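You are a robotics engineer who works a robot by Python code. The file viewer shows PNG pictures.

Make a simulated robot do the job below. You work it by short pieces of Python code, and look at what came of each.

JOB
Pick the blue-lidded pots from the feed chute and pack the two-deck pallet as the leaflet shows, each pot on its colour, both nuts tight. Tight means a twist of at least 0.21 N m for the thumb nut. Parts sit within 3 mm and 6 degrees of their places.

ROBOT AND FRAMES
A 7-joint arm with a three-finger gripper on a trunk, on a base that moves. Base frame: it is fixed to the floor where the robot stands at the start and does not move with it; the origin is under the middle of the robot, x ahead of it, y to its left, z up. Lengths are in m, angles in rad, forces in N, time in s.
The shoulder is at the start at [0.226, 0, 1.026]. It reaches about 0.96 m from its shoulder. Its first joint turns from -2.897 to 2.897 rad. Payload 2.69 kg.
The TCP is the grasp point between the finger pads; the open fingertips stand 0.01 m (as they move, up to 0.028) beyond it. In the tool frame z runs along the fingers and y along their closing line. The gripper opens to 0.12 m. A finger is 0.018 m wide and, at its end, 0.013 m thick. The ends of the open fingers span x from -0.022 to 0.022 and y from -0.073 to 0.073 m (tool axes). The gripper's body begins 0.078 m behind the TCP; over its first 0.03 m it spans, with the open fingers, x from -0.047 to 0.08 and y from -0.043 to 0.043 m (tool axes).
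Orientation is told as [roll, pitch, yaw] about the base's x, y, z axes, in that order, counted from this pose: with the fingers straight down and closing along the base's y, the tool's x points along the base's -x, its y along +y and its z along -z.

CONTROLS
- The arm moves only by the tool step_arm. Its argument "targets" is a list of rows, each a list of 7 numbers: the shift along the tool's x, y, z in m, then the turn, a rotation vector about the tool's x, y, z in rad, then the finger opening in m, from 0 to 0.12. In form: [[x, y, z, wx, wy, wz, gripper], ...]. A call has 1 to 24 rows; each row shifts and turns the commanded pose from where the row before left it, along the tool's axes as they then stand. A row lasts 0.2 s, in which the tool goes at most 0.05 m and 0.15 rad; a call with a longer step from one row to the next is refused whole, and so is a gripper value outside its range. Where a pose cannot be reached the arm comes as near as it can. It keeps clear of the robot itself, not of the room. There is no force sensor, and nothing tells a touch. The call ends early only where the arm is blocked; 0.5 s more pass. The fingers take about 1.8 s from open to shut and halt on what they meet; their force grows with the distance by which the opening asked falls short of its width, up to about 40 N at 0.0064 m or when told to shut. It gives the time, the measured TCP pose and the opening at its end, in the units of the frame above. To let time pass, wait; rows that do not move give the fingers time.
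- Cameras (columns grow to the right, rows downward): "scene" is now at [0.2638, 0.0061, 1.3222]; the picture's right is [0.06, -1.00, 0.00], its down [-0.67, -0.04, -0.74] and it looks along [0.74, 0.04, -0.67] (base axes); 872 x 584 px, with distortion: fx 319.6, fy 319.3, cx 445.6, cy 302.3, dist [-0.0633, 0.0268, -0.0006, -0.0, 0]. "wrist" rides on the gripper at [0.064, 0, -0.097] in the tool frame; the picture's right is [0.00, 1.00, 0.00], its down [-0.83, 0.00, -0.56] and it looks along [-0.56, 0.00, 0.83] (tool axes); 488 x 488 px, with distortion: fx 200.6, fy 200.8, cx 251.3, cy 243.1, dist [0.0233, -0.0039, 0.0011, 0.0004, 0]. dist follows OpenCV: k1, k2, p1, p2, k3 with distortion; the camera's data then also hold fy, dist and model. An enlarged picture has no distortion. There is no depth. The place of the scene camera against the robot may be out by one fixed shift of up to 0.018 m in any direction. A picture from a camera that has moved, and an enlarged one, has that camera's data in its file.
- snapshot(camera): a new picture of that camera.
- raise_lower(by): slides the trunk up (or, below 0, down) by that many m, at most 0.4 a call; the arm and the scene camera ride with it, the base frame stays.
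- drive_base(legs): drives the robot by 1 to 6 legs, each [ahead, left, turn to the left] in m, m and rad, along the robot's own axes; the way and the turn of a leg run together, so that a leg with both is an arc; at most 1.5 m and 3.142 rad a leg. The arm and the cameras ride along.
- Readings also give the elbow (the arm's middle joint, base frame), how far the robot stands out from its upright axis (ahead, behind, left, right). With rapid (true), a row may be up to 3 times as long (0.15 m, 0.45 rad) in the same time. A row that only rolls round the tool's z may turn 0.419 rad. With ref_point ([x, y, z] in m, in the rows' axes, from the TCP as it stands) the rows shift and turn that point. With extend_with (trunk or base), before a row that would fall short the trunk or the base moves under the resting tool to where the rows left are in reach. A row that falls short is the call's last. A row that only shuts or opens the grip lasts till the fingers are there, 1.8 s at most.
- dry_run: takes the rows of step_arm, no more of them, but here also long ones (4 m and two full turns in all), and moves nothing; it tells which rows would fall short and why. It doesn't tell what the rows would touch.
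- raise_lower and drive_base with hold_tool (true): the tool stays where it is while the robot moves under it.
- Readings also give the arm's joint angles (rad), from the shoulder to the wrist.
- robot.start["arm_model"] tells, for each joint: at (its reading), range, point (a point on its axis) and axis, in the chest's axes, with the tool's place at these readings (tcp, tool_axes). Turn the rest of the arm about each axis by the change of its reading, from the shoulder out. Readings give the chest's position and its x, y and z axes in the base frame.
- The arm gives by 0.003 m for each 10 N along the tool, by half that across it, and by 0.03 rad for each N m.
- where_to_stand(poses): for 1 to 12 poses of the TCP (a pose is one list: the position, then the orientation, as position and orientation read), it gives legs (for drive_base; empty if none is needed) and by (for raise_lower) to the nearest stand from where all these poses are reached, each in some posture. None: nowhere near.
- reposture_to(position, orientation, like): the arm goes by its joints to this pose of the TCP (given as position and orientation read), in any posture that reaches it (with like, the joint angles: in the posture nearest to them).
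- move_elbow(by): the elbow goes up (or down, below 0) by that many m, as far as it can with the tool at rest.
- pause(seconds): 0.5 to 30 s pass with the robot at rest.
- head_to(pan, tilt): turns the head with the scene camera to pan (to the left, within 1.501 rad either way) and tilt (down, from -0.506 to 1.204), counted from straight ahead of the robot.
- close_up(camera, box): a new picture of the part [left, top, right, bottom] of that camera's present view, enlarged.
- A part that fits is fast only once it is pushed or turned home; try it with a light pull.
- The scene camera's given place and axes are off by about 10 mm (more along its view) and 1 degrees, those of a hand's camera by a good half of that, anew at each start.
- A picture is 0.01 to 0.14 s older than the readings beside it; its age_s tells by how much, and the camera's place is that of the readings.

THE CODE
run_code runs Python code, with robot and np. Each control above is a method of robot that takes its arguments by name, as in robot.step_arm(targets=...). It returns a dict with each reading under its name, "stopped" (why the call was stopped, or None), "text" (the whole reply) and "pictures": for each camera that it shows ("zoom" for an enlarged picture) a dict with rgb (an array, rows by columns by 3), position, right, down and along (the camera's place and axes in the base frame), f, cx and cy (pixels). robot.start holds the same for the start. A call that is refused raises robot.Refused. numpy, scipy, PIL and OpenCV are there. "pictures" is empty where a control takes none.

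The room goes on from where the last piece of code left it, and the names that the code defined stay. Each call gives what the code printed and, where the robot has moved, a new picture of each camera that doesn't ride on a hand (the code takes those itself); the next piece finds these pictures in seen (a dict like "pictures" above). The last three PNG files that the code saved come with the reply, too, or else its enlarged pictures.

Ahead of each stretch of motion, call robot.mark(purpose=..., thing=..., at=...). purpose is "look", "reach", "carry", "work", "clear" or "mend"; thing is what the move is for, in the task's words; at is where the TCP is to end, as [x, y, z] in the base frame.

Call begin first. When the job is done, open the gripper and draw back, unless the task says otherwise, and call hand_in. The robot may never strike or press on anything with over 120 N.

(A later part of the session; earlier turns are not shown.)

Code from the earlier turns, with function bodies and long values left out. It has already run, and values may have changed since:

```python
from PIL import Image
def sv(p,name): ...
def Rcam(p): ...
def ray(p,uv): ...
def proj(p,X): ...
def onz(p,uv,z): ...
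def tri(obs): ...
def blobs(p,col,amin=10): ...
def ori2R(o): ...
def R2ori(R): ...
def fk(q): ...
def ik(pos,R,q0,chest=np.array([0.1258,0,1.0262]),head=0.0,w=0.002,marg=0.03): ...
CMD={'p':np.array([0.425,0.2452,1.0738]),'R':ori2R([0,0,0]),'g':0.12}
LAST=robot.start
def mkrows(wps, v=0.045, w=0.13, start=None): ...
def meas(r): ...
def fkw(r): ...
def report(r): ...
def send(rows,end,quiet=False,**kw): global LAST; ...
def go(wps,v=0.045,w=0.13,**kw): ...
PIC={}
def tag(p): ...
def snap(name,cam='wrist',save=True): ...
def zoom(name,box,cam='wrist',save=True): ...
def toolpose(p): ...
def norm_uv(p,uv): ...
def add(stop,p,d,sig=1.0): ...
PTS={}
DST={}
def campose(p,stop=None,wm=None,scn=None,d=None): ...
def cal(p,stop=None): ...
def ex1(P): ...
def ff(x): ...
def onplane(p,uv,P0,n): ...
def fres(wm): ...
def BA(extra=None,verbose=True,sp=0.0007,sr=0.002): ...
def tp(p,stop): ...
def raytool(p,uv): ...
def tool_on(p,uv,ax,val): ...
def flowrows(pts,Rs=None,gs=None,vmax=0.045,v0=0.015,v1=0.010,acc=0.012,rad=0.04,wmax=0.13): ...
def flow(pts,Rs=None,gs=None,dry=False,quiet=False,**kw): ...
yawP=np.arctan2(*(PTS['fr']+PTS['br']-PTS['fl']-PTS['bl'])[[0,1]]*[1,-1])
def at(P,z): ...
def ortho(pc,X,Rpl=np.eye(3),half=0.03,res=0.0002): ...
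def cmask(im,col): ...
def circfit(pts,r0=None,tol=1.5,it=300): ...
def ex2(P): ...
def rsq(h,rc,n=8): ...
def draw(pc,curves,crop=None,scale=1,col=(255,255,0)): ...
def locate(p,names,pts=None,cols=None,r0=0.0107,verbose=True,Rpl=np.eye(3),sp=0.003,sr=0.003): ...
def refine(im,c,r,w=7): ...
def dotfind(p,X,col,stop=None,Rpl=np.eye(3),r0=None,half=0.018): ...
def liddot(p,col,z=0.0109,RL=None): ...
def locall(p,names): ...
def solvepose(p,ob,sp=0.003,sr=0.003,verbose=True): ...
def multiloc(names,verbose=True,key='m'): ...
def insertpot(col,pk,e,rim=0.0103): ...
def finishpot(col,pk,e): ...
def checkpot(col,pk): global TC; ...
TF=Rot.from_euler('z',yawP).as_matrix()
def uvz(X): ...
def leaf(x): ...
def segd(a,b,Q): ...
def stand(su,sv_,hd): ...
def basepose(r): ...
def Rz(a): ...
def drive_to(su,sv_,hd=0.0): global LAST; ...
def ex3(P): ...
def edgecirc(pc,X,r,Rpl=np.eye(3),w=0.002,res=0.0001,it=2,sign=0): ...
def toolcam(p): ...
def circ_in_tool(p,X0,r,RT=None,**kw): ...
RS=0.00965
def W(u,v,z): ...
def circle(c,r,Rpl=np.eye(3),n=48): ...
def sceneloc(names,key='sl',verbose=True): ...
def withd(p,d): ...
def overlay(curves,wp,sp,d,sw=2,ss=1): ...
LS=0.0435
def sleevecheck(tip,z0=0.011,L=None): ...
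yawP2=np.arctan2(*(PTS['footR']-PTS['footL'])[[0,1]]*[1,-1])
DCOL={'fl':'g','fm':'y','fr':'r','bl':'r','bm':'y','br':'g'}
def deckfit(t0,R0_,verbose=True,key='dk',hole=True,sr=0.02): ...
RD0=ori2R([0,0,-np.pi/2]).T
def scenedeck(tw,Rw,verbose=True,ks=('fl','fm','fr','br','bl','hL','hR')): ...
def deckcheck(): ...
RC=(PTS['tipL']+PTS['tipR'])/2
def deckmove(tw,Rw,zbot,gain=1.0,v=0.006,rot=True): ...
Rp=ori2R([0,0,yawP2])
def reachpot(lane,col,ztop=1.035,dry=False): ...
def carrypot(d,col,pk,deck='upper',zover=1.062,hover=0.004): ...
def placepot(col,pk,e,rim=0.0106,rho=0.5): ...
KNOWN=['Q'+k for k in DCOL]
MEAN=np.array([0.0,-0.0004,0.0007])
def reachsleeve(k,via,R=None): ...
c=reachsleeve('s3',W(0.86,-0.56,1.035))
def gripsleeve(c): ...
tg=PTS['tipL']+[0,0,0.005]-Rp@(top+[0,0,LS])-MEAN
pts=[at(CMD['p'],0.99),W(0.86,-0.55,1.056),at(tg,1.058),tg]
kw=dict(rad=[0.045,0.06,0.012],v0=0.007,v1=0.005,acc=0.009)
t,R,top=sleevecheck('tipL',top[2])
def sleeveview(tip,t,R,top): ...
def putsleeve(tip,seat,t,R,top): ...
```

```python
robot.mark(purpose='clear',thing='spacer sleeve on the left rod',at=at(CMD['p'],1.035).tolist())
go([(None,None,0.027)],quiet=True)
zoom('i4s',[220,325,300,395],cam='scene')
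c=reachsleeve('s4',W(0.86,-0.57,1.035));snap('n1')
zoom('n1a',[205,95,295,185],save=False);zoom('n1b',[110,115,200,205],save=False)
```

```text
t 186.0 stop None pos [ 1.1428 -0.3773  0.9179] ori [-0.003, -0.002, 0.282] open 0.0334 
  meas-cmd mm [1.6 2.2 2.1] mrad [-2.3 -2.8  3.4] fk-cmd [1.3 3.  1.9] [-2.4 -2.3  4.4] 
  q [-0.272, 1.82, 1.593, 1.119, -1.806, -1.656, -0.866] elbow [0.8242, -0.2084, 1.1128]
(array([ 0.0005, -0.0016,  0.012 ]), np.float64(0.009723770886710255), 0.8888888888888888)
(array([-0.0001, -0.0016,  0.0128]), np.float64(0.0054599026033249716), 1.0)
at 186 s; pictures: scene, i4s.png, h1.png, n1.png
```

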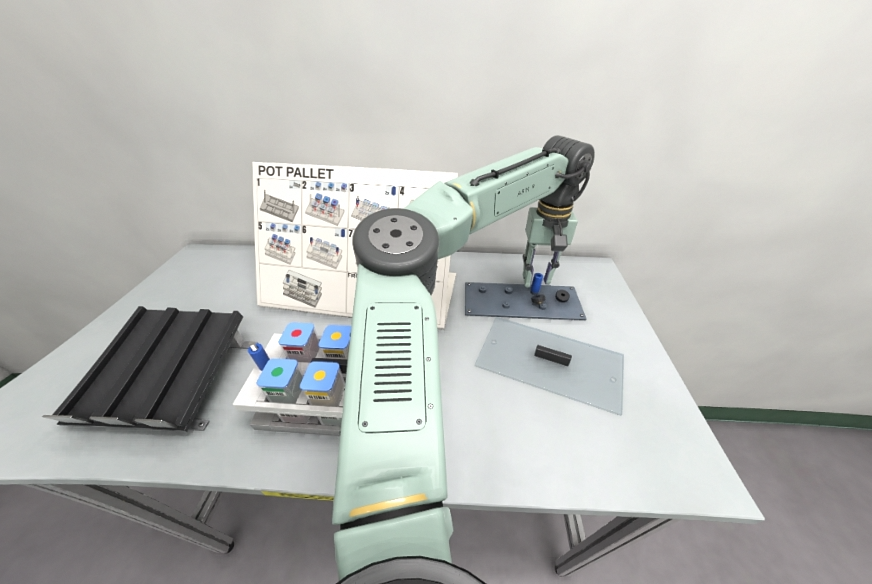

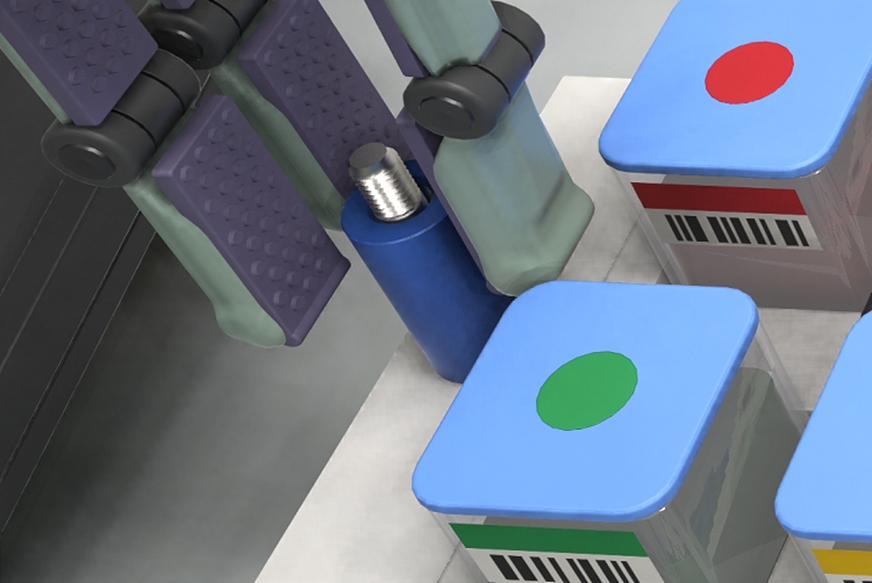

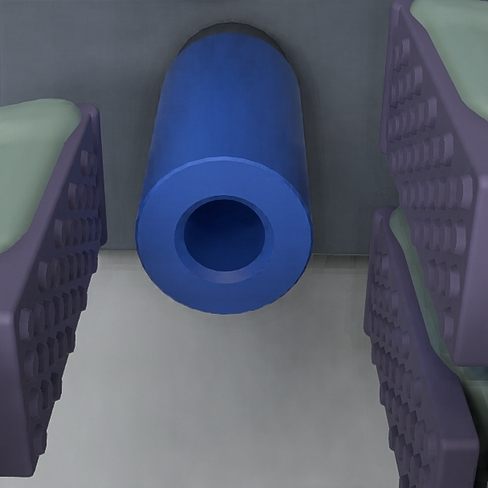

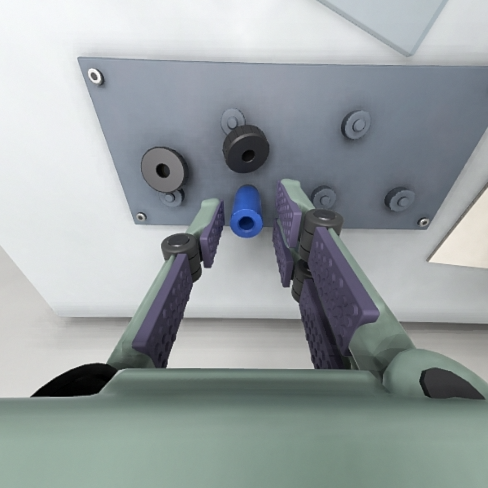

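```python
zoom('n1t',[70,40,450,240],save=False)
top=gripsleeve(c)
Rq=ori2R([0,0,yawP2-np.pi/2-0.004])
tg=PTS['tipR']+[0,0,0.005]-Rq@(top+[0,0,LS])-np.array([0.0008,-0.0012,0.0007])
robot.mark(purpose='carry',thing='spacer sleeve onto the right rod above the upper deck',at=at(tg,0.981).tolist())
pts=[at(CMD['p'],0.99),W(0.87,-0.58,1.052),at(tg,1.056),tg];kw=dict(rad=[0.045,0.06,0.012],v0=0.007,v1=0.005,acc=0.009,wmax=0.145)
Rs=[None,ori2R([0,0,yawP-0.65]),Rq,None]
flow(pts,Rs,dry=True,**kw);flow(pts,Rs,**kw)
t,R,top=sleevecheck('tipR',top[2]);sleeveview('tipR',t,R,top)
```

```text
open 0.0194
(array([0.0002, 0.0004, 0.0117]), np.float64(0.005554824308068993), 1.0)
17 every row is in reach
t 191.2 stop None pos [ 0.7947 -0.2173  1.0384] ori [0.004, 0.0, -1.296] open 0.0194 
  meas-cmd mm [-0.4  1.3 -1.1] mrad [ 1.1 -3.9  0.2] fk-cmd [ 0.7  1.3 -1.3] [-0.8 -2.4  0.5] 
  q [-1.358, 1.88, 0.979, 2.147, -2.173, -1.852, 0.595] elbow [0.5179, -0.0219, 1.1532]
 dots ['Qfr', 'Qbr'] d [-0.5 -0.4  1.8  0.   0.1  0.5] res 0.1 true-cmd [-0.   0.8  0.2] [-0.  -3.4  2.5]
sleeve top in tool [ 0.1449  0.4108 11.7978] tip in tool [-1.8979  0.4536 59.7757]
 scene dots ['Qfl', 'Qfm', 'Qfr', 'Qbl', 'Qbm', 'Qbr'] [-1.  -2.1  0.2  0.5 -0.2  1.8] 1.8
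at 191 s; pictures: scene, o1.png, o2.png
```

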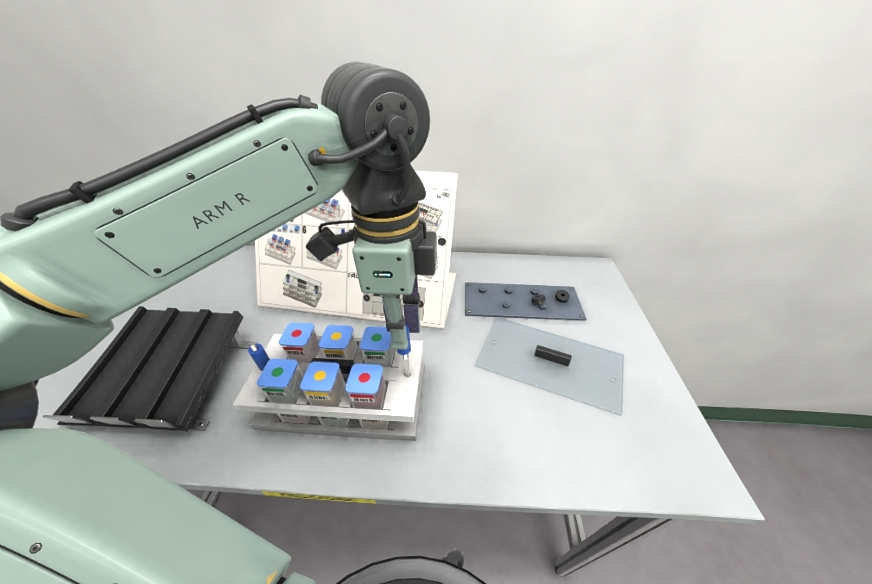

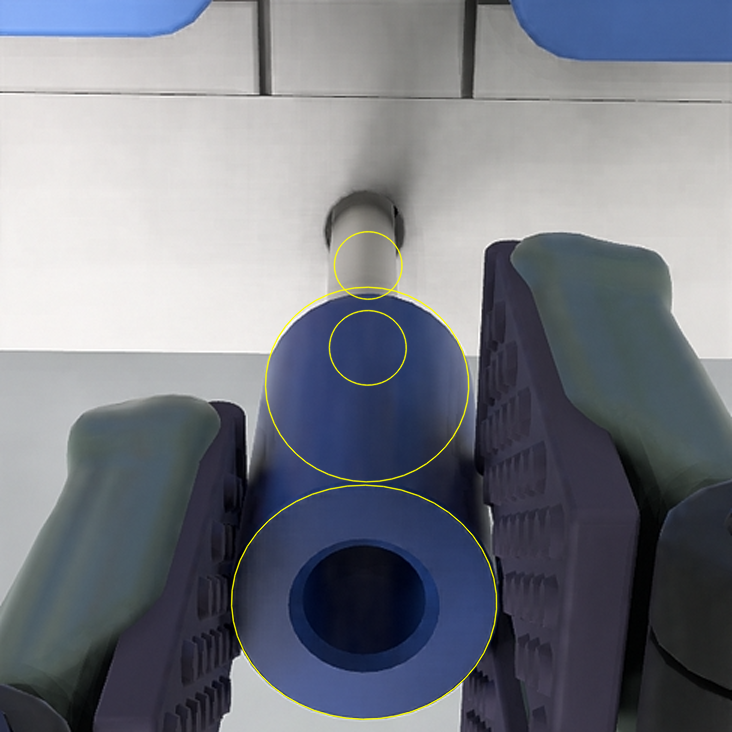

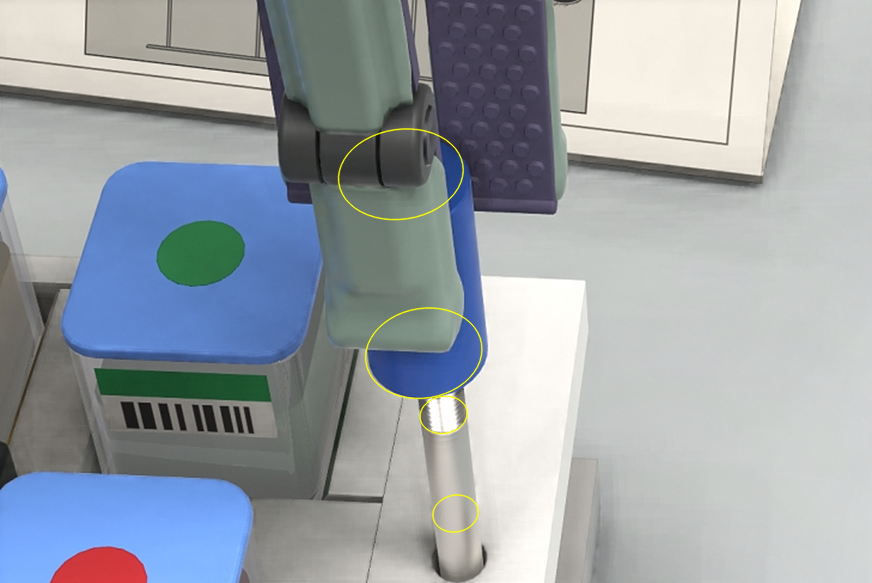

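```python
z=zoom('cv',[465,310,635,425],cam='scene')
def putsleeve(tip,seat,t,R,top,adj=np.zeros(3)):
    e=PTS[tip]-(t+R@(top+adj+[0,0,LS]));print(e);p0=CMD['p'].copy();c=e*0.85
    go([(p0+[c[0],c[1],min(0,e[2]+0.003)],None,None,0.004),(p0+[c[0],c[1],e[2]-0.006],None,None,0.0035),(p0+[c[0],c[1],e[2]-0.014],None,None,0.005)],quiet=True)
    t,R,top2=sleevecheck(tip,top[2])
    assert np.linalg.norm(top2-top)<0.002 and (t-CMD['p'])[2]<0.0045
    e=PTS[seat]-(t+R@(top+adj+[0,0,LS]));print(e)
    flow([CMD['p']+[e[0]*0.5,e[1]*0.5,e[2]-0.001]],vmax=0.014,v0=0.008,v1=0.003,acc=0.005,quiet=True)
    t,R=multiloc(KNOWN);e=PTS[seat]-(t+R@(top+[0,0,LS]));print('left to seat',e);return e
e=putsleeve('tipR','seatR',t,R,top,np.array([-0.0005,0.0005,0]));sv(PIC['m'],'m.png');zoom('i3s',[365,325,445,395],cam='scene')
```

```text
[-0.     -0.0016 -0.0045]
 dots ['Qfr', 'Qbr'] d [-0.8 -1.1  1.9  0.   0.1 -0.3] res 0.1 true-cmd [0.4 0.3 0.7] [-0.4 -1.9  3. ]
sleeve top in tool [ 0.1572  0.414  11.7833] tip in tool [-0.0614  0.6596 41.7097]
[-0.0003  0.0002 -0.0404]
 dots ['Qfr', 'Qbr'] d [ 0.4  0.1  1.9  0.1 -0.  -0.9] res 0.1 true-cmd [-0.1 -0.1  2.9] [-1.5 -3.4  3.4]
left to seat [ 0.0009  0.0003 -0.0012]
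at 194 s; pictures: scene, cv.png, m.png, i3s.png
```

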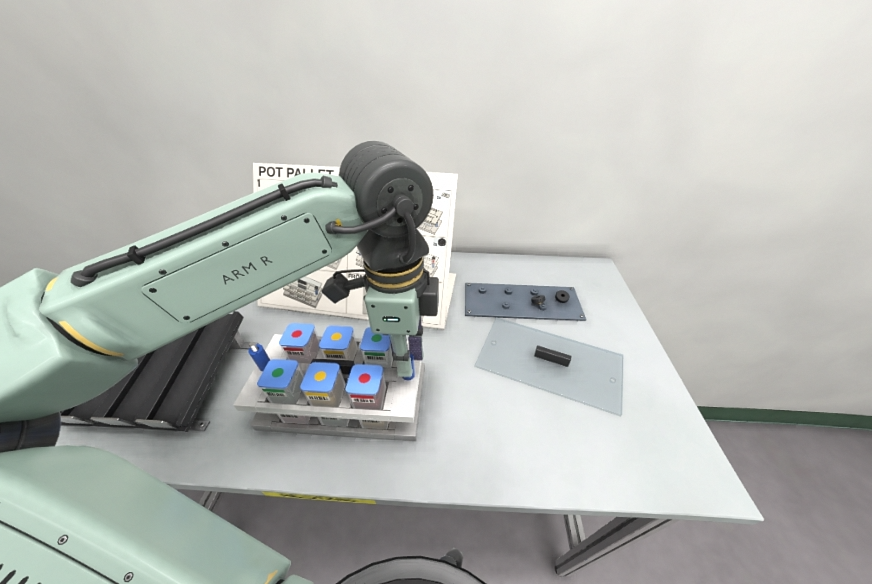

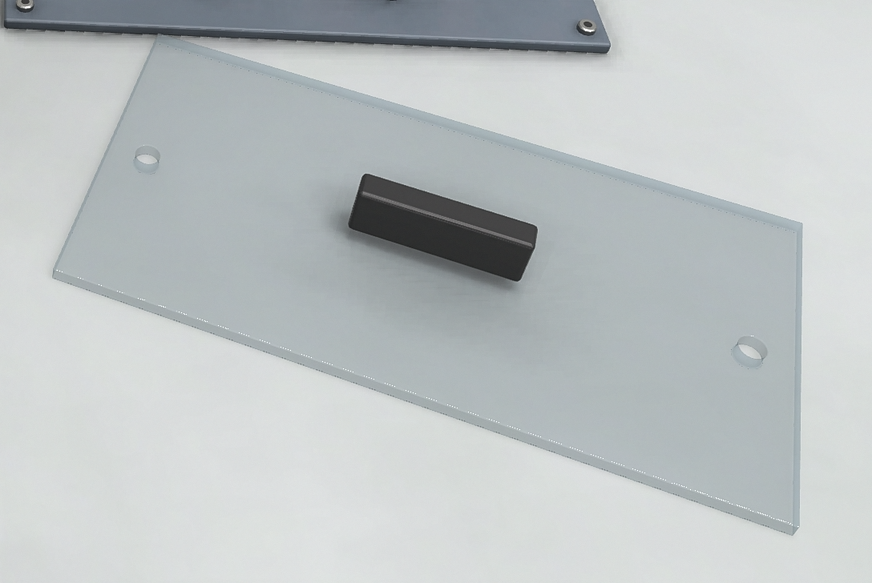

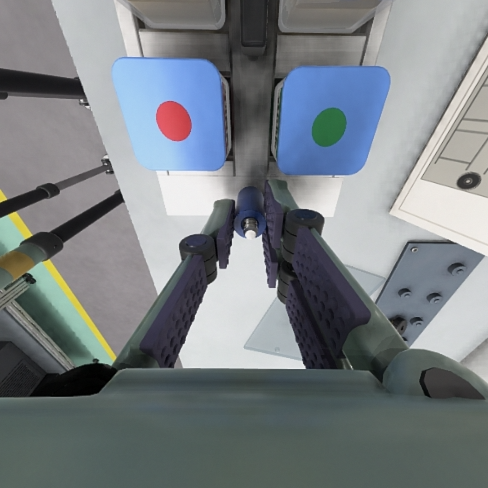

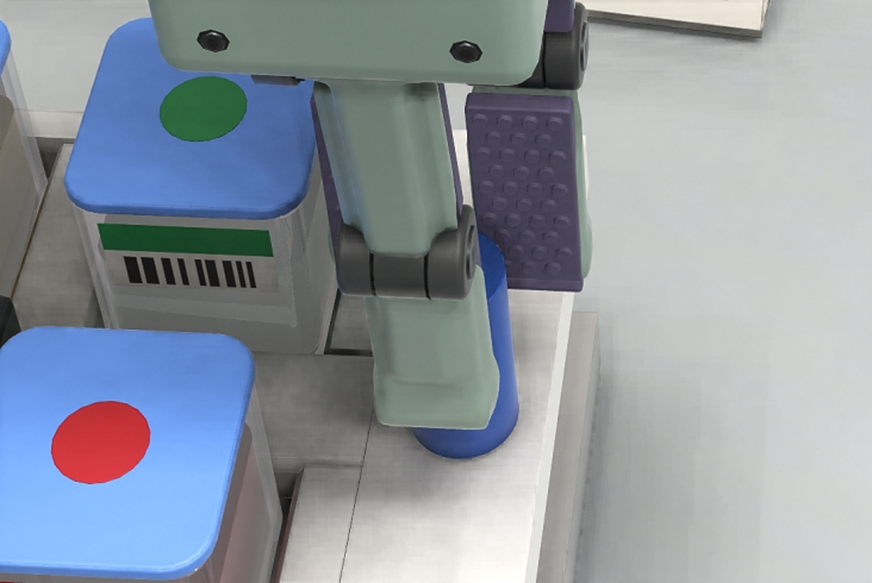

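```python
robot.mark(purpose='clear',thing='spacer sleeve on the right rod',at=at(CMD['p'],1.03).tolist())
go([(None,None,0.028)],quiet=True)
pc=cal(PIC['cv'],'now')
for zc in [0.851,0.852,0.853]:
    a=onz(pc,(147,154.5),zc);b=onz(pc,(751,346),zc);print(zc,a,b,np.linalg.norm(a-b))
a=onz(pc,(147,154.5),0.852);b=onz(pc,(751,346),0.852);CC=(a+b)/2;yawV=np.arctan2(*(b-a)[[0,1]]*[1,-1]);print(CC,np.degrees(yawV))
for n,uv in [('c fl',(53,269)),('c fr',(795,527)),('c br',(802,224)),('c bl',(160,35)),('h fl',(349,229)),('h fr',(519,282))]: print(n,(onz(pc,uv,0.852)-CC)@Rz(yawV)*1e3)
Xt=onz(pc,(795,527),0.852);o,v=ray(pc,(792,535));s_=((Xt-o)[:2]@v[:2])/(v[:2]@v[:2]);print('thick',0.852-(o+v*s_)[2])
Rv=ori2R([0,0,yawV-np.pi/2-0.003])
robot.mark(purpose='reach',thing='handle of the clear cover',at=at(CC,0.884).tolist())
pts=[at(CMD['p'],1.03),at(CC,1.0),at(CC,0.92)];kw=dict(rad=[0.02,0.06],v0=0.012)
flow(pts,[None,Rv,None],dry=True,**kw);flow(pts,[None,Rv,None],**kw)
snap('p1');zoom('p1h',[205,140,305,240],save=False);zoom('p1r',[205,240,295,330]);zoom('p1s',[465,310,635,425],cam='scene')
```

```text
0.851 [ 0.9704 -0.321   0.851 ] [ 0.9535 -0.5451  0.851 ] 0.22473482080045665
0.852 [ 0.9695 -0.3211  0.852 ] [ 0.9527 -0.5447  0.852 ] 0.224263910541475
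0.853 [ 0.9687 -0.3211  0.853 ] [ 0.9518 -0.5443  0.853 ] 0.22379300028249338
[ 0.9611 -0.4329  0.852 ] -4.3156306309581876
c fl [-67.9475 127.8891   0.    ]
c fr [ -68.7191 -127.265     0.    ]
c br [  67.1371 -128.5907    0.    ]
c bl [ 67.392  126.6949   0.    ]
h fl [-5.0498 30.5898  0.    ]
h fr [ -4.4796 -32.2357   0.    ]
thick 0.004246967434862969
11 every row is in reach
t 197.1 stop None pos [ 0.9654 -0.4321  0.9179] ori [-0.002, -0.002, -1.65] open 0.028 
  meas-cmd mm [ 4.3  0.8 -2.1] mrad [-1.8  2.2 -0.9] fk-cmd [ 4.3  1.1 -0.2] [-4.3 -0.1 -1.4] 
  q [-0.548, 1.831, 1.422, 1.88, -1.866, -1.625, 0.562] elbow [0.7692, -0.1298, 1.1246]
at 197 s; pictures: scene, p1.png, p1r.png, p1s.png
```

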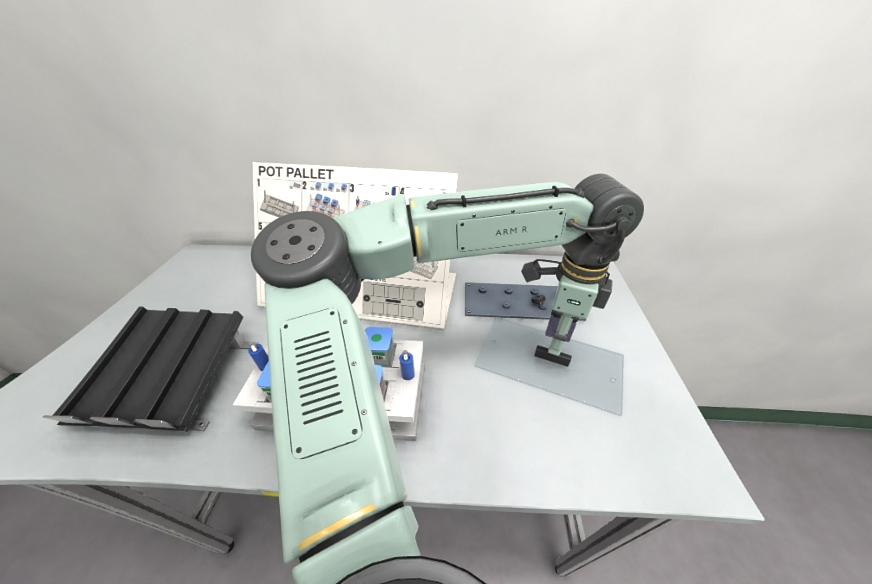

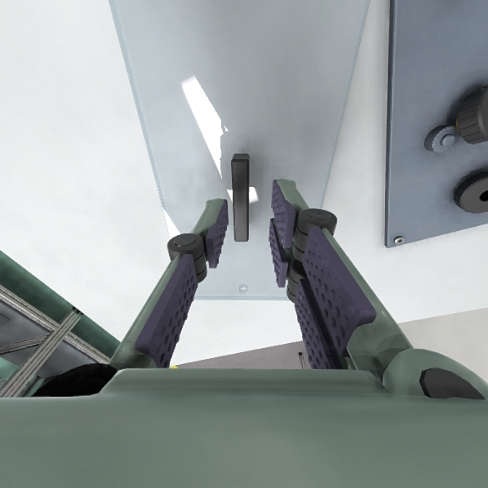

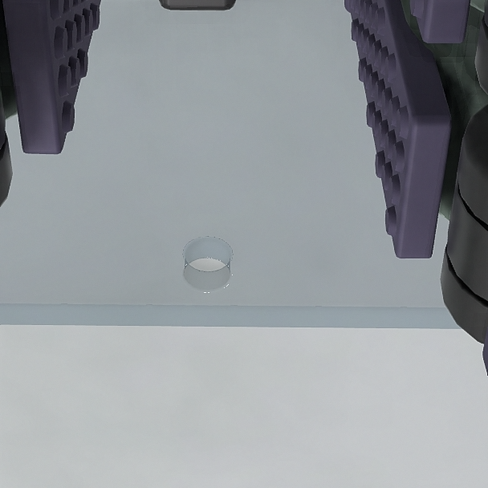

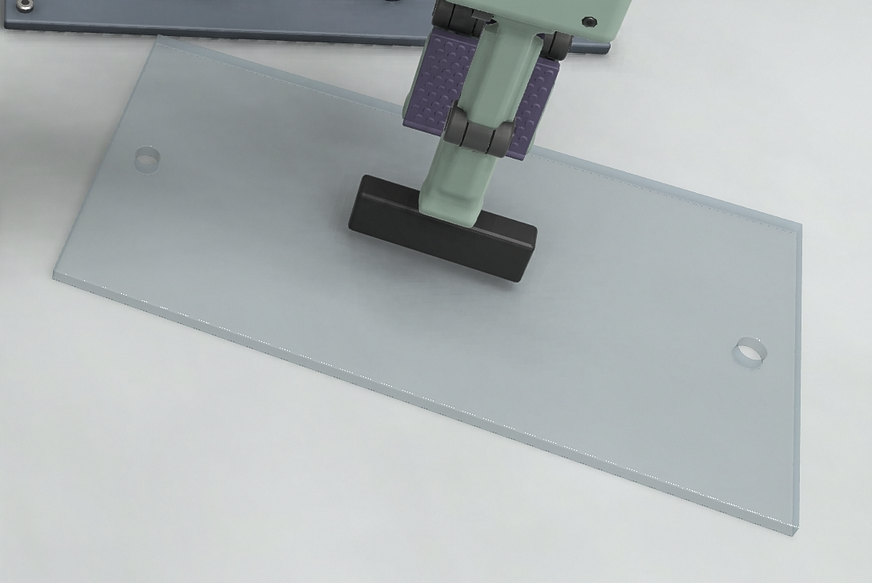

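```python
def darkrect(p,X,Rpl,half=(0.02,0.045)):
    im,back=ortho(toolcam(p),X,Rpl,half,0.0001);return im,back
t,R=toolpose(PIC['p1']);zc=(R.T@(CC-t))[2];print(R.T@(CC-t))
im,back=darkrect(PIC['p1h'],np.array([0,-0.005,zc-0.022]),RD0);Image.fromarray(im).save('o.png')
print('far hole top',tool_on(PIC['p1r'],(207,275),2,zc),'bottom',tool_on(PIC['p1r'],(208,253),2,zc+0.0043))
m=(im.max(2)<95).astype(np.uint8)
for c in [200,300,450,600,700]:
    r_=np.where(m[100:300,c])[0]+100;print(c,r_.min(),r_.max(),back(c,(r_.min()+r_.max())/2))
c_=np.where(m[200])[0];print(c_.min(),c_.max(),back(c_.max(),200))
zoom('p1n',[410,70,488,230],save=False)
```

```text
[-0.0011 -0.0041  0.0664]
far hole top [-0.1141 -0.0063  0.0664] bottom [-0.1121 -0.0062  0.0707]
200 126 272 [ 0.025  -0.0049  0.0444]
300 133 272 [ 0.015  -0.0052  0.0444]
450 155 272 [-0.     -0.0064  0.0444]
600 155 272 [-0.015  -0.0064  0.0444]
700 155 272 [-0.025  -0.0064  0.0444]
0 900 [-0.045  -0.005   0.0444]
at 197 s; pictures: o.png
```

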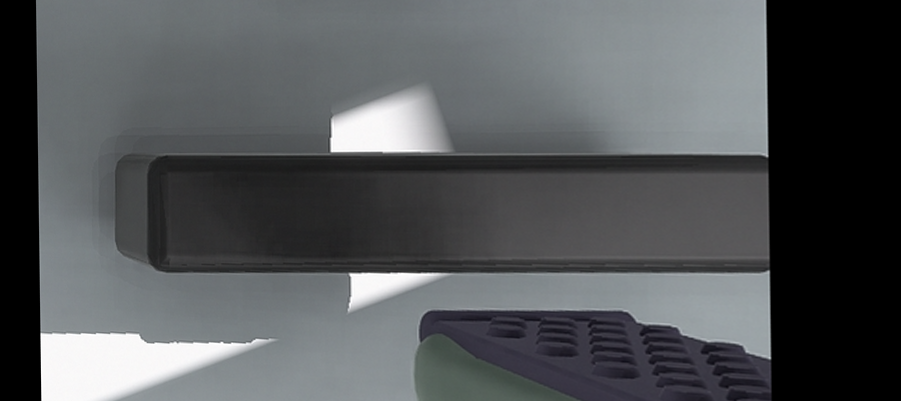

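```python
p1=CMD['p']+CMD['R']@np.array([-0.001,-0.0053,0.0345])
flow([at(p1,CMD['p'][2]-0.012),p1],v0=0.008,v1=0.006,acc=0.006,rad=0.006)
def handle_in_tool(z):
    p=zoom('p2h',[195,150,315,270],save=False);im,back=darkrect(p,np.array([0,0,z-0.022]),RD0,(0.012,0.045));Image.fromarray(im).save('o.png');return p
handle_in_tool(0.0315);zoom('p2r',[205,270,295,360]);t,R=toolpose(PIC['p2r']);print(R.T@(CC-t))
```

```text
t 198.3 stop None pos [ 0.9565 -0.4336  0.8852] ori [-0.002, -0.002, -1.65] open 0.028 
  meas-cmd mm [ 0.8 -0.1 -0.3] mrad [-1.8  2.2 -0.9] fk-cmd [ 1.9 -1.1 -0.7] [-4.  -0.8  0.5] 
  q [-0.557, 1.801, 1.477, 1.934, -1.82, -1.571, 0.532] elbow [0.768, -0.1228, 1.1089]
[0.0015 0.0039 0.0324]
at 198 s; pictures: scene, o.png, p2r.png
```

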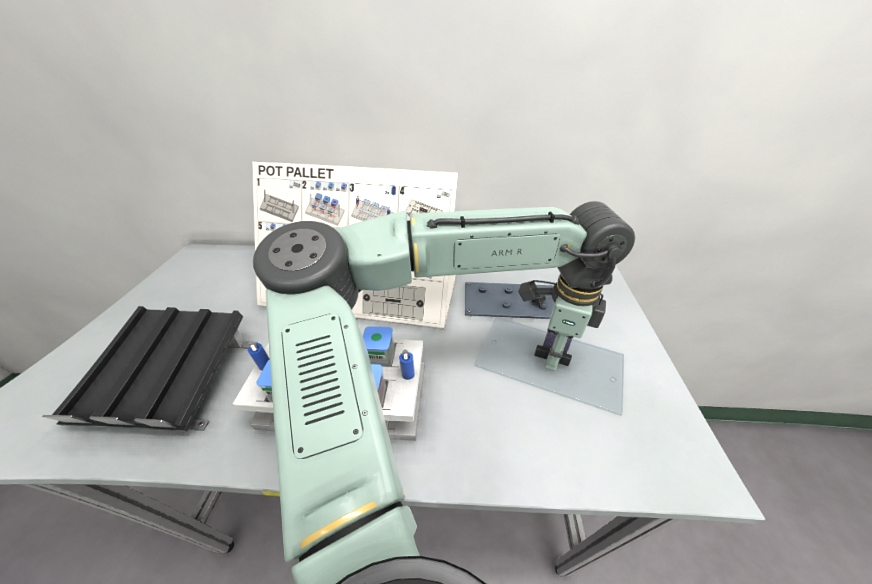

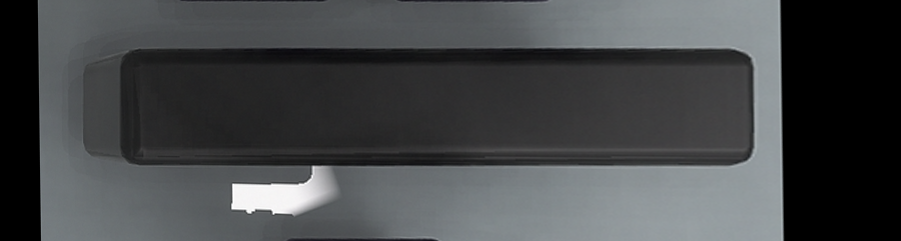

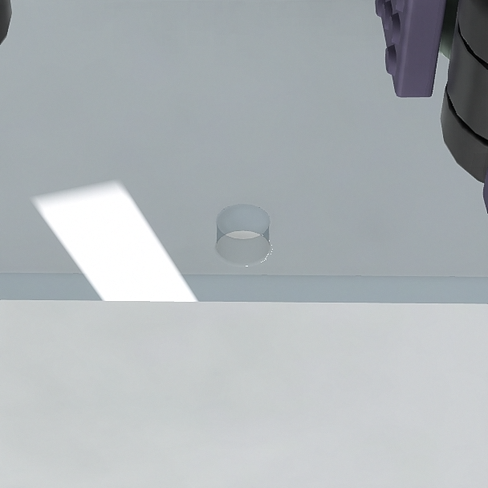

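```python
robot.mark(purpose='carry',thing='clear cover onto the two rods',at=at(RC,1.005).tolist())
go([(None,None,0.002)],quiet=True);print(LAST['opening'])
VT=np.array([0.0013,-0.0001,0.0324]);TH=0.0043
Rq=ori2R([0,0,yawP2-np.pi/2-0.003])
tg=at(RC,0.98+0.008+TH)-Rq@VT-np.array([0,-0.0005,0.0007])
p0=CMD['p'].copy()
pts=[at(p0,0.93),at(p0-TF[:,0]*0.04,1.035),at(tg,1.04),tg];kw=dict(rad=[0.02,0.05,0.012],v0=0.005,v1=0.005,acc=0.008,vmax=0.04)
Rs=[None,None,Rq,None]
flow(pts,Rs,dry=True,**kw);flow(pts,Rs,**kw)
handle_in_tool(0.0324);zoom('q1r',[205,270,295,360]);sceneloc(KNOWN);zoom('q1s',[215,300,440,425],cam='scene')
```

```text
0.0118
17 every row is in reach
t 203.4 stop None pos [ 0.7646 -0.1128  1.0225] ori [0.002, -0.001, -1.297] open 0.0118 
  meas-cmd mm [-1.3 -0.3 -1.5] mrad [-0.4 -2.2 -1.8] fk-cmd [-1.5  0.1 -1.7] [ 0.1 -1.6 -0.5] 
  q [-1.63, 1.897, 1.08, 2.08, -2.107, -1.805, 0.97] elbow [0.4251, -0.0296, 1.159]
 scene dots [] [0. 0. 0. 0. 0. 0.] None
at 203 s; pictures: scene, o.png, q1r.png, q1s.png
```

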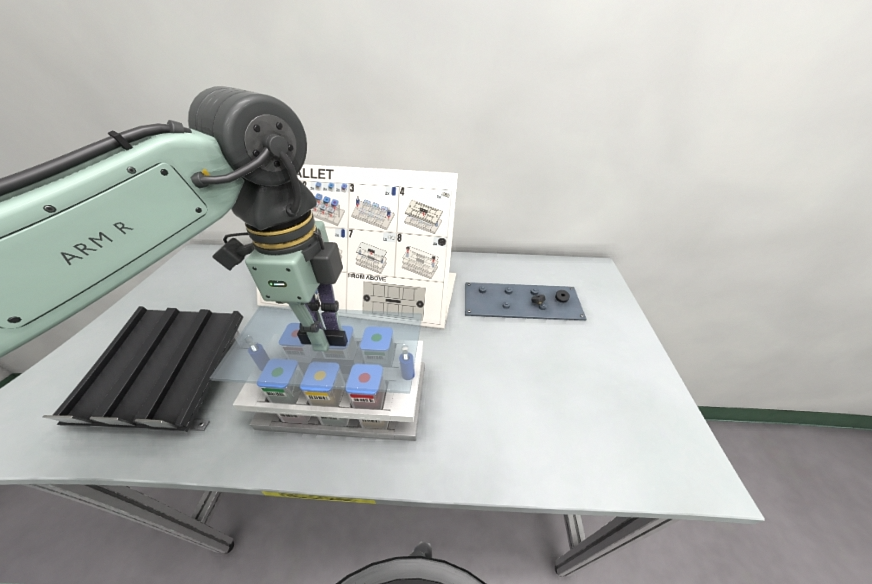

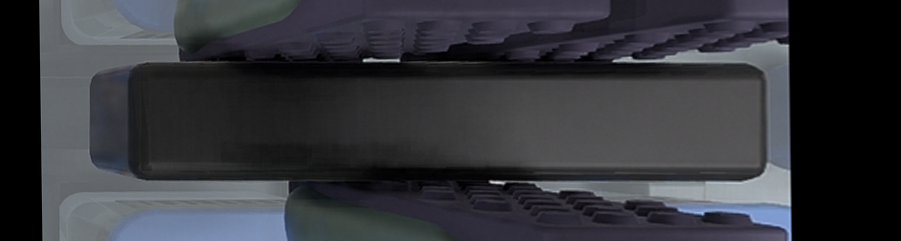

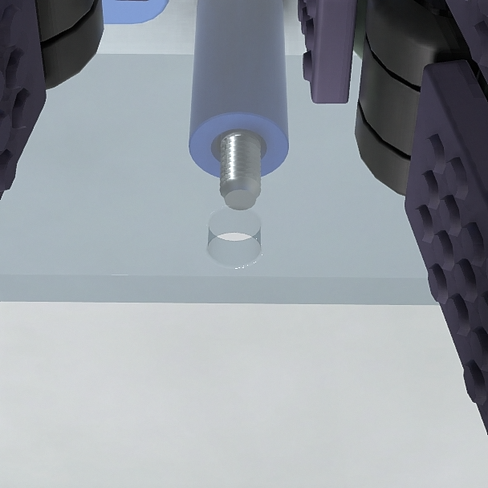

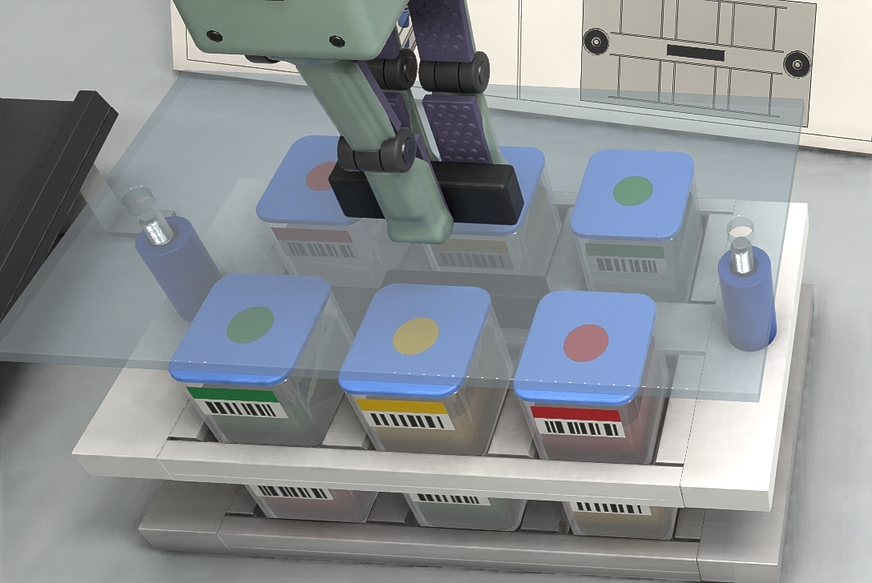

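```python
DST['now']=np.array([-1.0,-2.0,0.2,0.4,-0.1,1.7])*1e-3
zoom('q1L',[228,325,282,361],cam='scene');zoom('q1R',[380,331,434,367],cam='scene')
for n,k in [('q1L','tipL'),('q1R','tipR')]: print(proj(cal(PIC[n],'now'),PTS[k]))
```

```text
[[374.4656 295.7993]]
[[408.4691 328.2002]]
at 203 s; pictures: q1L.png, q1R.png
```

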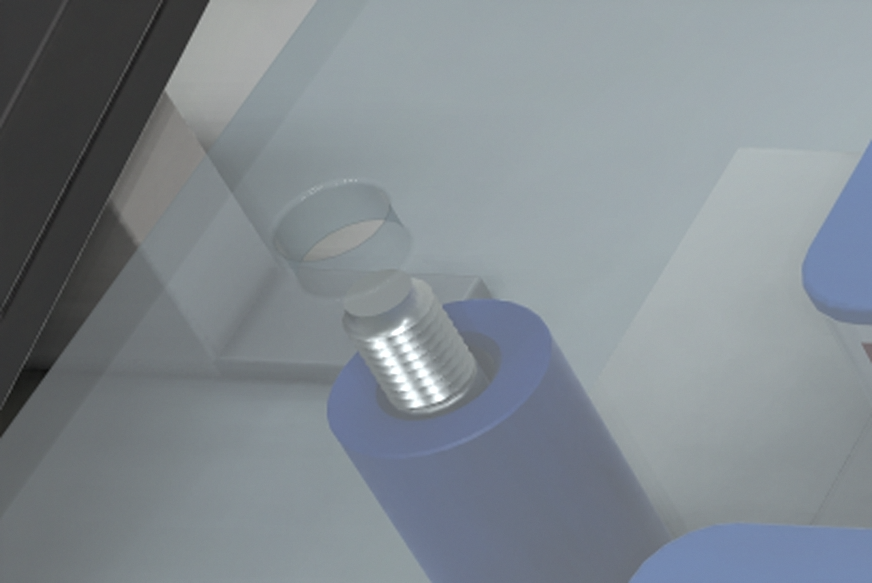

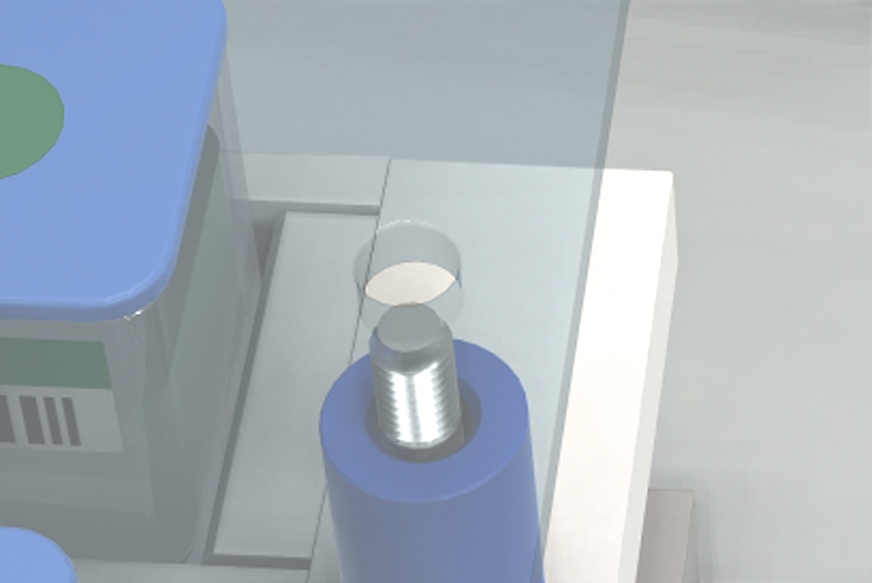

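```python
pw=cal(PIC['q1r']);pR=cal(PIC['q1R'],'now');pLc=cal(PIC['q1L'],'now')
tipR_,e1=tri([(pw,(239.5,199)),(pR,(409.5,326))]);holR,e2=tri([(pw,(234.5,250)),(pR,(407.5,263))]);print(tipR_,e1,holR,e2,'rod-hole',(tipR_-holR)@TF*1e3)
dz=holR[2]-tipR_[2]
for k in [-0.001,0,0.001]:
    tipL_=onz(pLc,(377.5,295),tipR_[2]);holL=onz(pLc,(333,225),tipR_[2]+dz+k);print(k,'left rod-hole',(tipL_-holL)@TF*1e3,np.linalg.norm(holL-holR),np.linalg.norm(tipL_-tipR_))
```

```text
[ 0.7959 -0.2197  0.9805] [0.0002932041822746867, 0.00029320418227475565] [ 0.7952 -0.2208  0.991 ] [0.0001369823676427232, 0.0001369823676426581] rod-hole [  0.9391   0.8441 -10.5177]
-0.001 left rod-hole [-0.4379 -0.5412 -9.5177] 0.22507759792410578 0.22368778801877054
0 left rod-hole [  0.3879   0.3249 -10.5177] 0.22420692512670418 0.22368778801877054
0.001 left rod-hole [  1.2137   1.191  -11.5177] 0.22334374761605877 0.22368778801877054
at 203 s; pictures: none, as the robot has not moved
```

```python
c=TF@np.array([0.0004,0.0005,0]);p0=CMD['p'].copy()
go([(p0+c+[0,0,-0.003],None,None,0.003),(p0+c+[0,0,-0.0165],None,None,0.0035)])
zoom('q2L',[228,325,282,361],cam='scene');zoom('q2R',[380,331,434,367],cam='scene');zoom('q2r',[205,270,295,360])
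```

```text
t 204.8 stop None pos [ 0.7656 -0.1123  1.008 ] ori [0.0, -0.001, -1.295] open 0.0118 
  meas-cmd mm [-0.6 -0.4  0.5] mrad [-1.  -0.3  0.2] fk-cmd [ 0.3  0.1 -0. ] [-0.5  0.1 -0.7] 
  q [-1.625, 1.876, 1.107, 2.1, -2.079, -1.789, 0.963] elbow [0.4302, -0.0267, 1.1478]
at 205 s; pictures: scene, q2L.png, q2R.png, q2r.png
```

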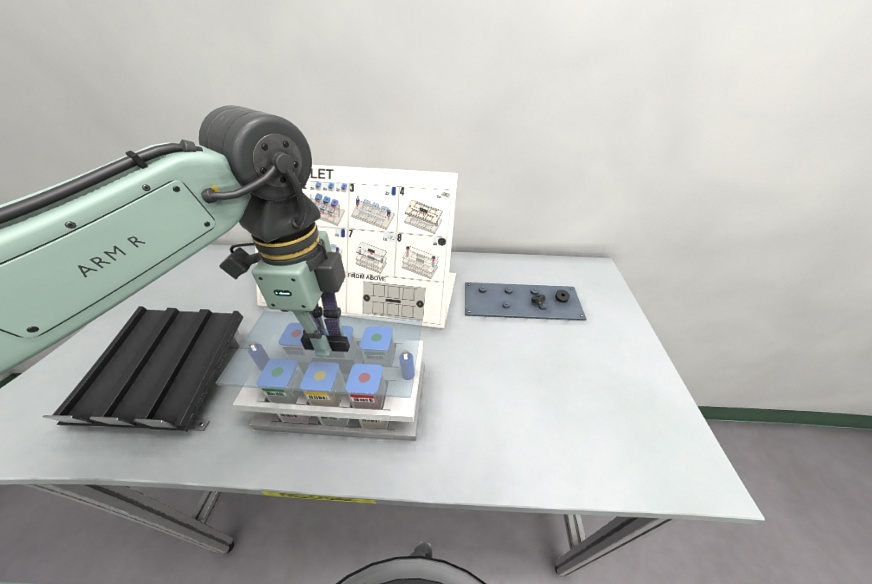

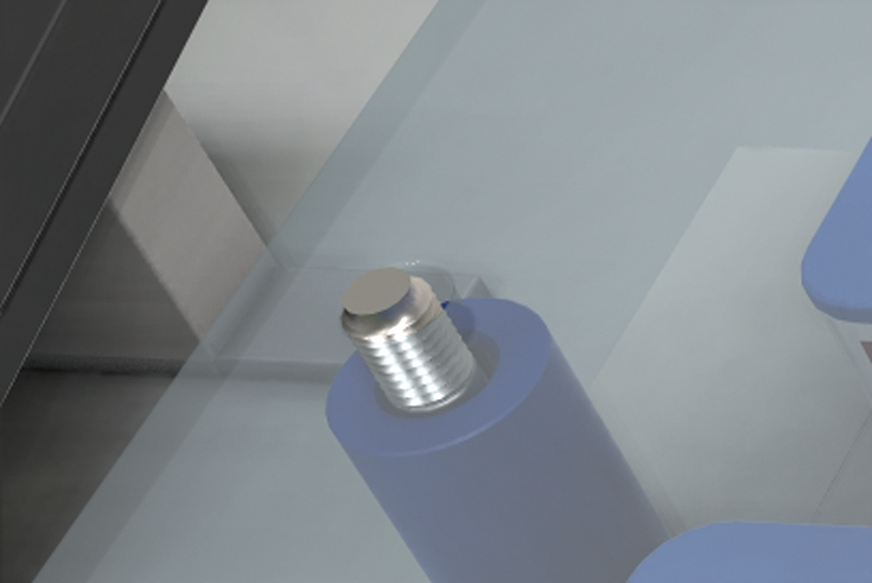

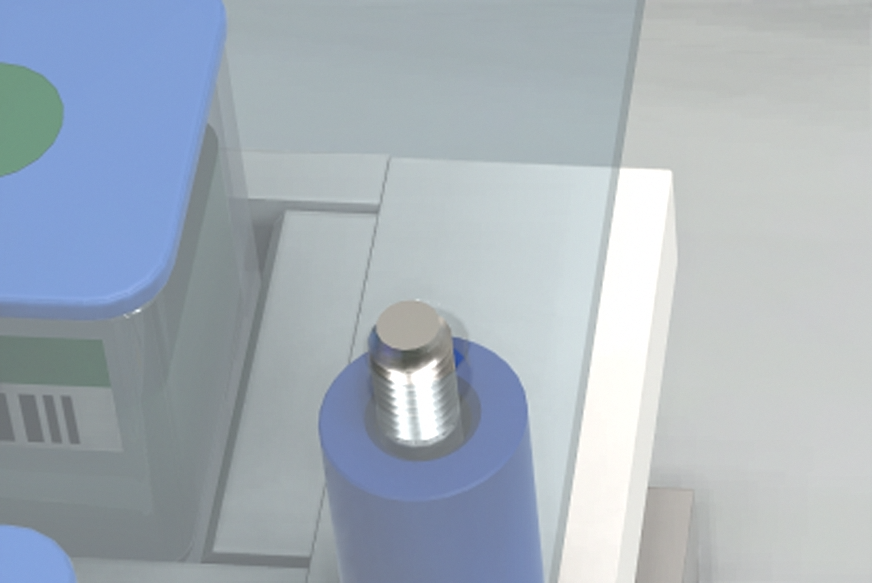

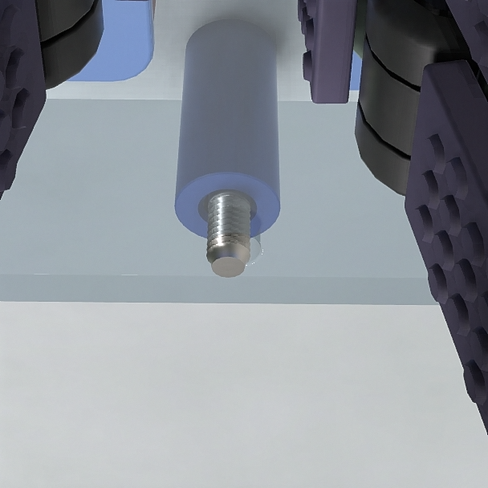

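```python
pw=cal(PIC['q2r']);pR=cal(PIC['q2R'],'now')
tip_,e1=tri([(pw,(228.5,266)),(pR,(408.5,325))]);sl_,e2=tri([(pw,(227.5,205)),(pR,(423.5,417))]);print(tip_,e1,sl_,e2)
t,R=toolpose(PIC['q2r']);o,v=ray(pw,(234.5,250));s_=((tip_-o)[:2]@v[:2])/(v[:2]@v[:2]);hz=(o+v*s_)[2];print('cover top',hz,(t+R@VT)[2])
gap=hz-TH-sl_[2];print('gap',gap)
go([(CMD['p']+[-0.0004,0,-gap-0.0003],None,None,0.003)])
zoom('q3r',[205,270,295,360],save=False);zoom('q3R',[380,331,434,367],cam='scene')
robot.mark(purpose='clear',thing='clear cover on the sleeves',at=at(CMD['p'],1.04).tolist())
go([(None,None,0.03)]);zoom('q4r',[205,270,295,360]);zoom('q4R',[380,331,434,367],cam='scene')
```

```text
[ 0.7961 -0.2194  0.98  ] [0.0004227745290179429, 0.0004227745290181669] [ 0.7959 -0.2199  0.9665] [0.0005188067086940838, 0.0005188067086942264]
cover top 0.9762976868720463 0.9751846167823826
gap 0.0054737515986322816
t 205.4 stop None pos [ 0.7661 -0.112   1.0051] ori [0.003, -0.001, -1.295] open 0.0118 
  meas-cmd mm [ 0.3 -0.1  3.4] mrad [-0.1 -3.2  0.2] fk-cmd [0.3 0.1 2.7] [-2.6 -3.8 -0.5] 
  q [-1.628, 1.868, 1.11, 2.107, -2.073, -1.784, 0.962] elbow [0.4258, -0.0278, 1.1471]
t 206.5 stop None pos [ 0.7664 -0.1121  1.0047] ori [0.003, -0.001, -1.293] open 0.0297 
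  meas-cmd mm [ 0.6 -0.2  3. ] mrad [-0.1 -3.2  2.2] fk-cmd [0.4 0.3 1.9] [ 0.  -2.7  2.9] 
  q [-1.627, 1.868, 1.112, 2.108, -2.07, -1.784, 0.958] elbow [0.4258, -0.0278, 1.1471]
at 206 s; pictures: scene, q3R.png, q4r.png, q4R.png
```

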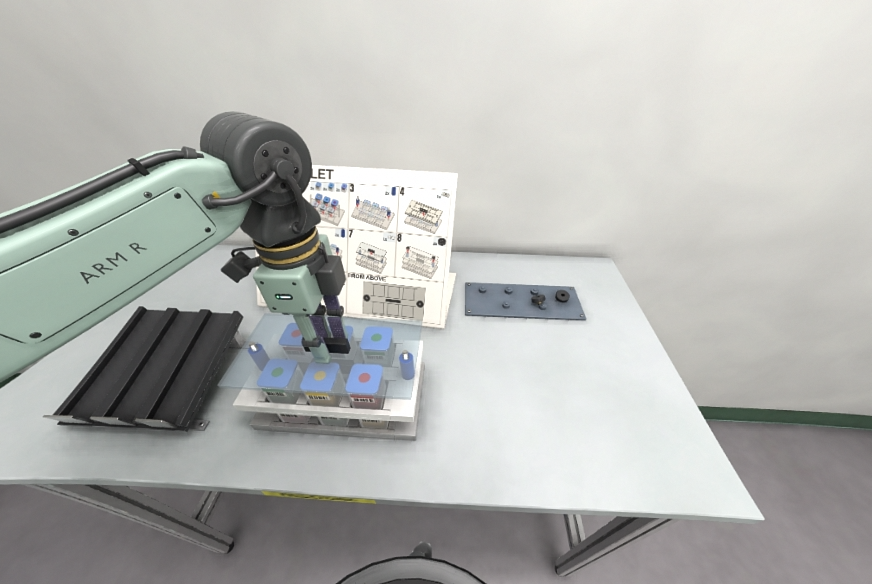

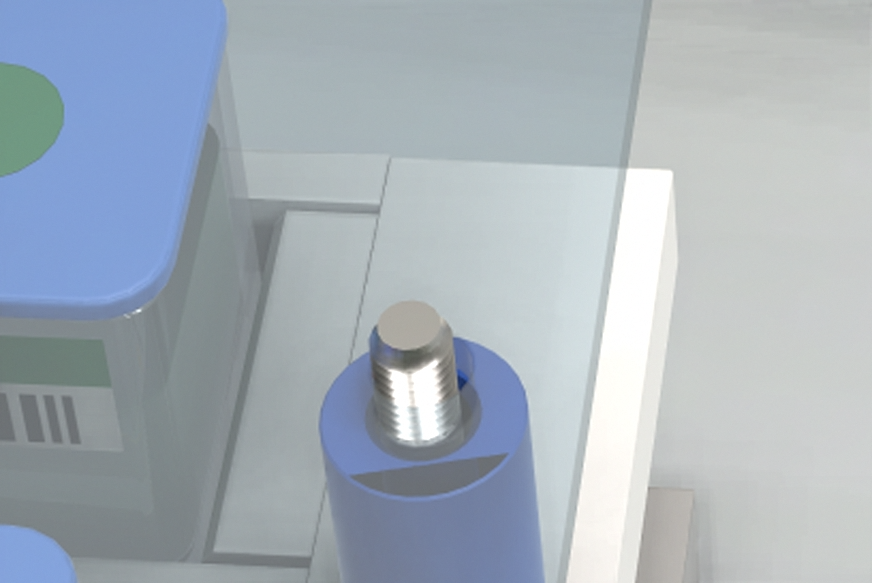

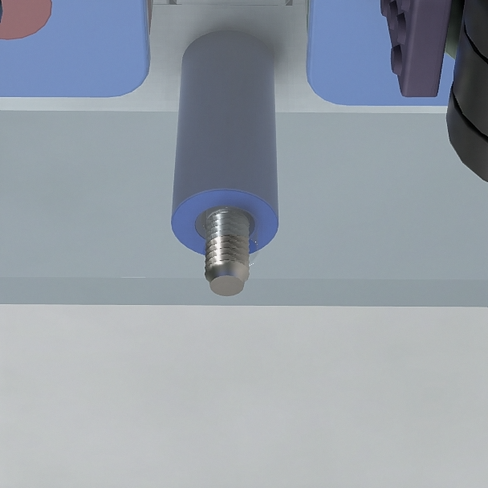

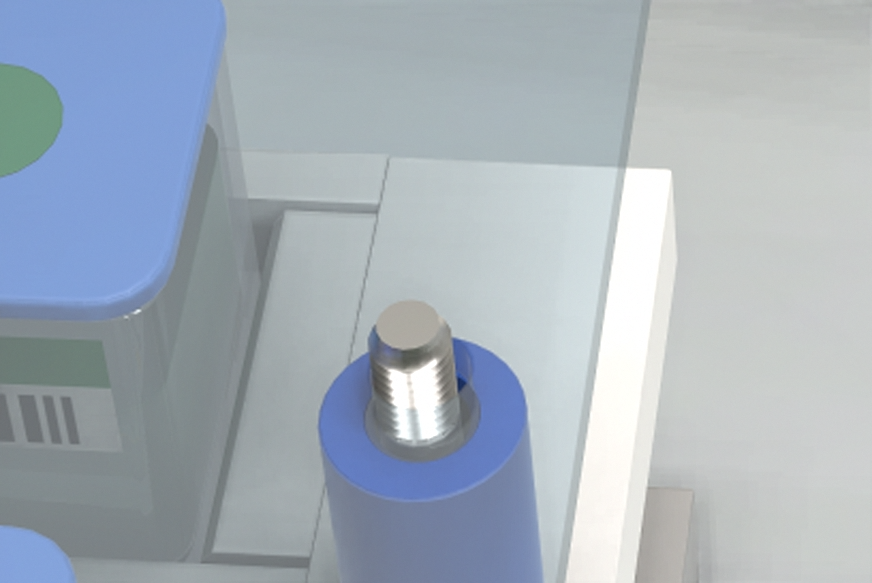

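```python
im=np.vstack([np.hstack([PIC['n0a']['rgb'],PIC['n0b']['rgb']]),np.hstack([PIC['n1a']['rgb'],PIC['n1b']['rgb']])])
g=(255*(im/255.)**0.7).astype(np.uint8);Image.fromarray(g).save('nn.png')
z=zoom('ns',[525,282,579,318],cam='scene',save=False);Image.fromarray((255*(z['rgb']/255.)**0.7).astype(np.uint8)).save('ns.png')
Image.fromarray((255*(PIC['p1n']['rgb']/255.)**0.7).astype(np.uint8)).save('np.png')
```

```text
at 206 s; pictures: nn.png, ns.png, np.png
```

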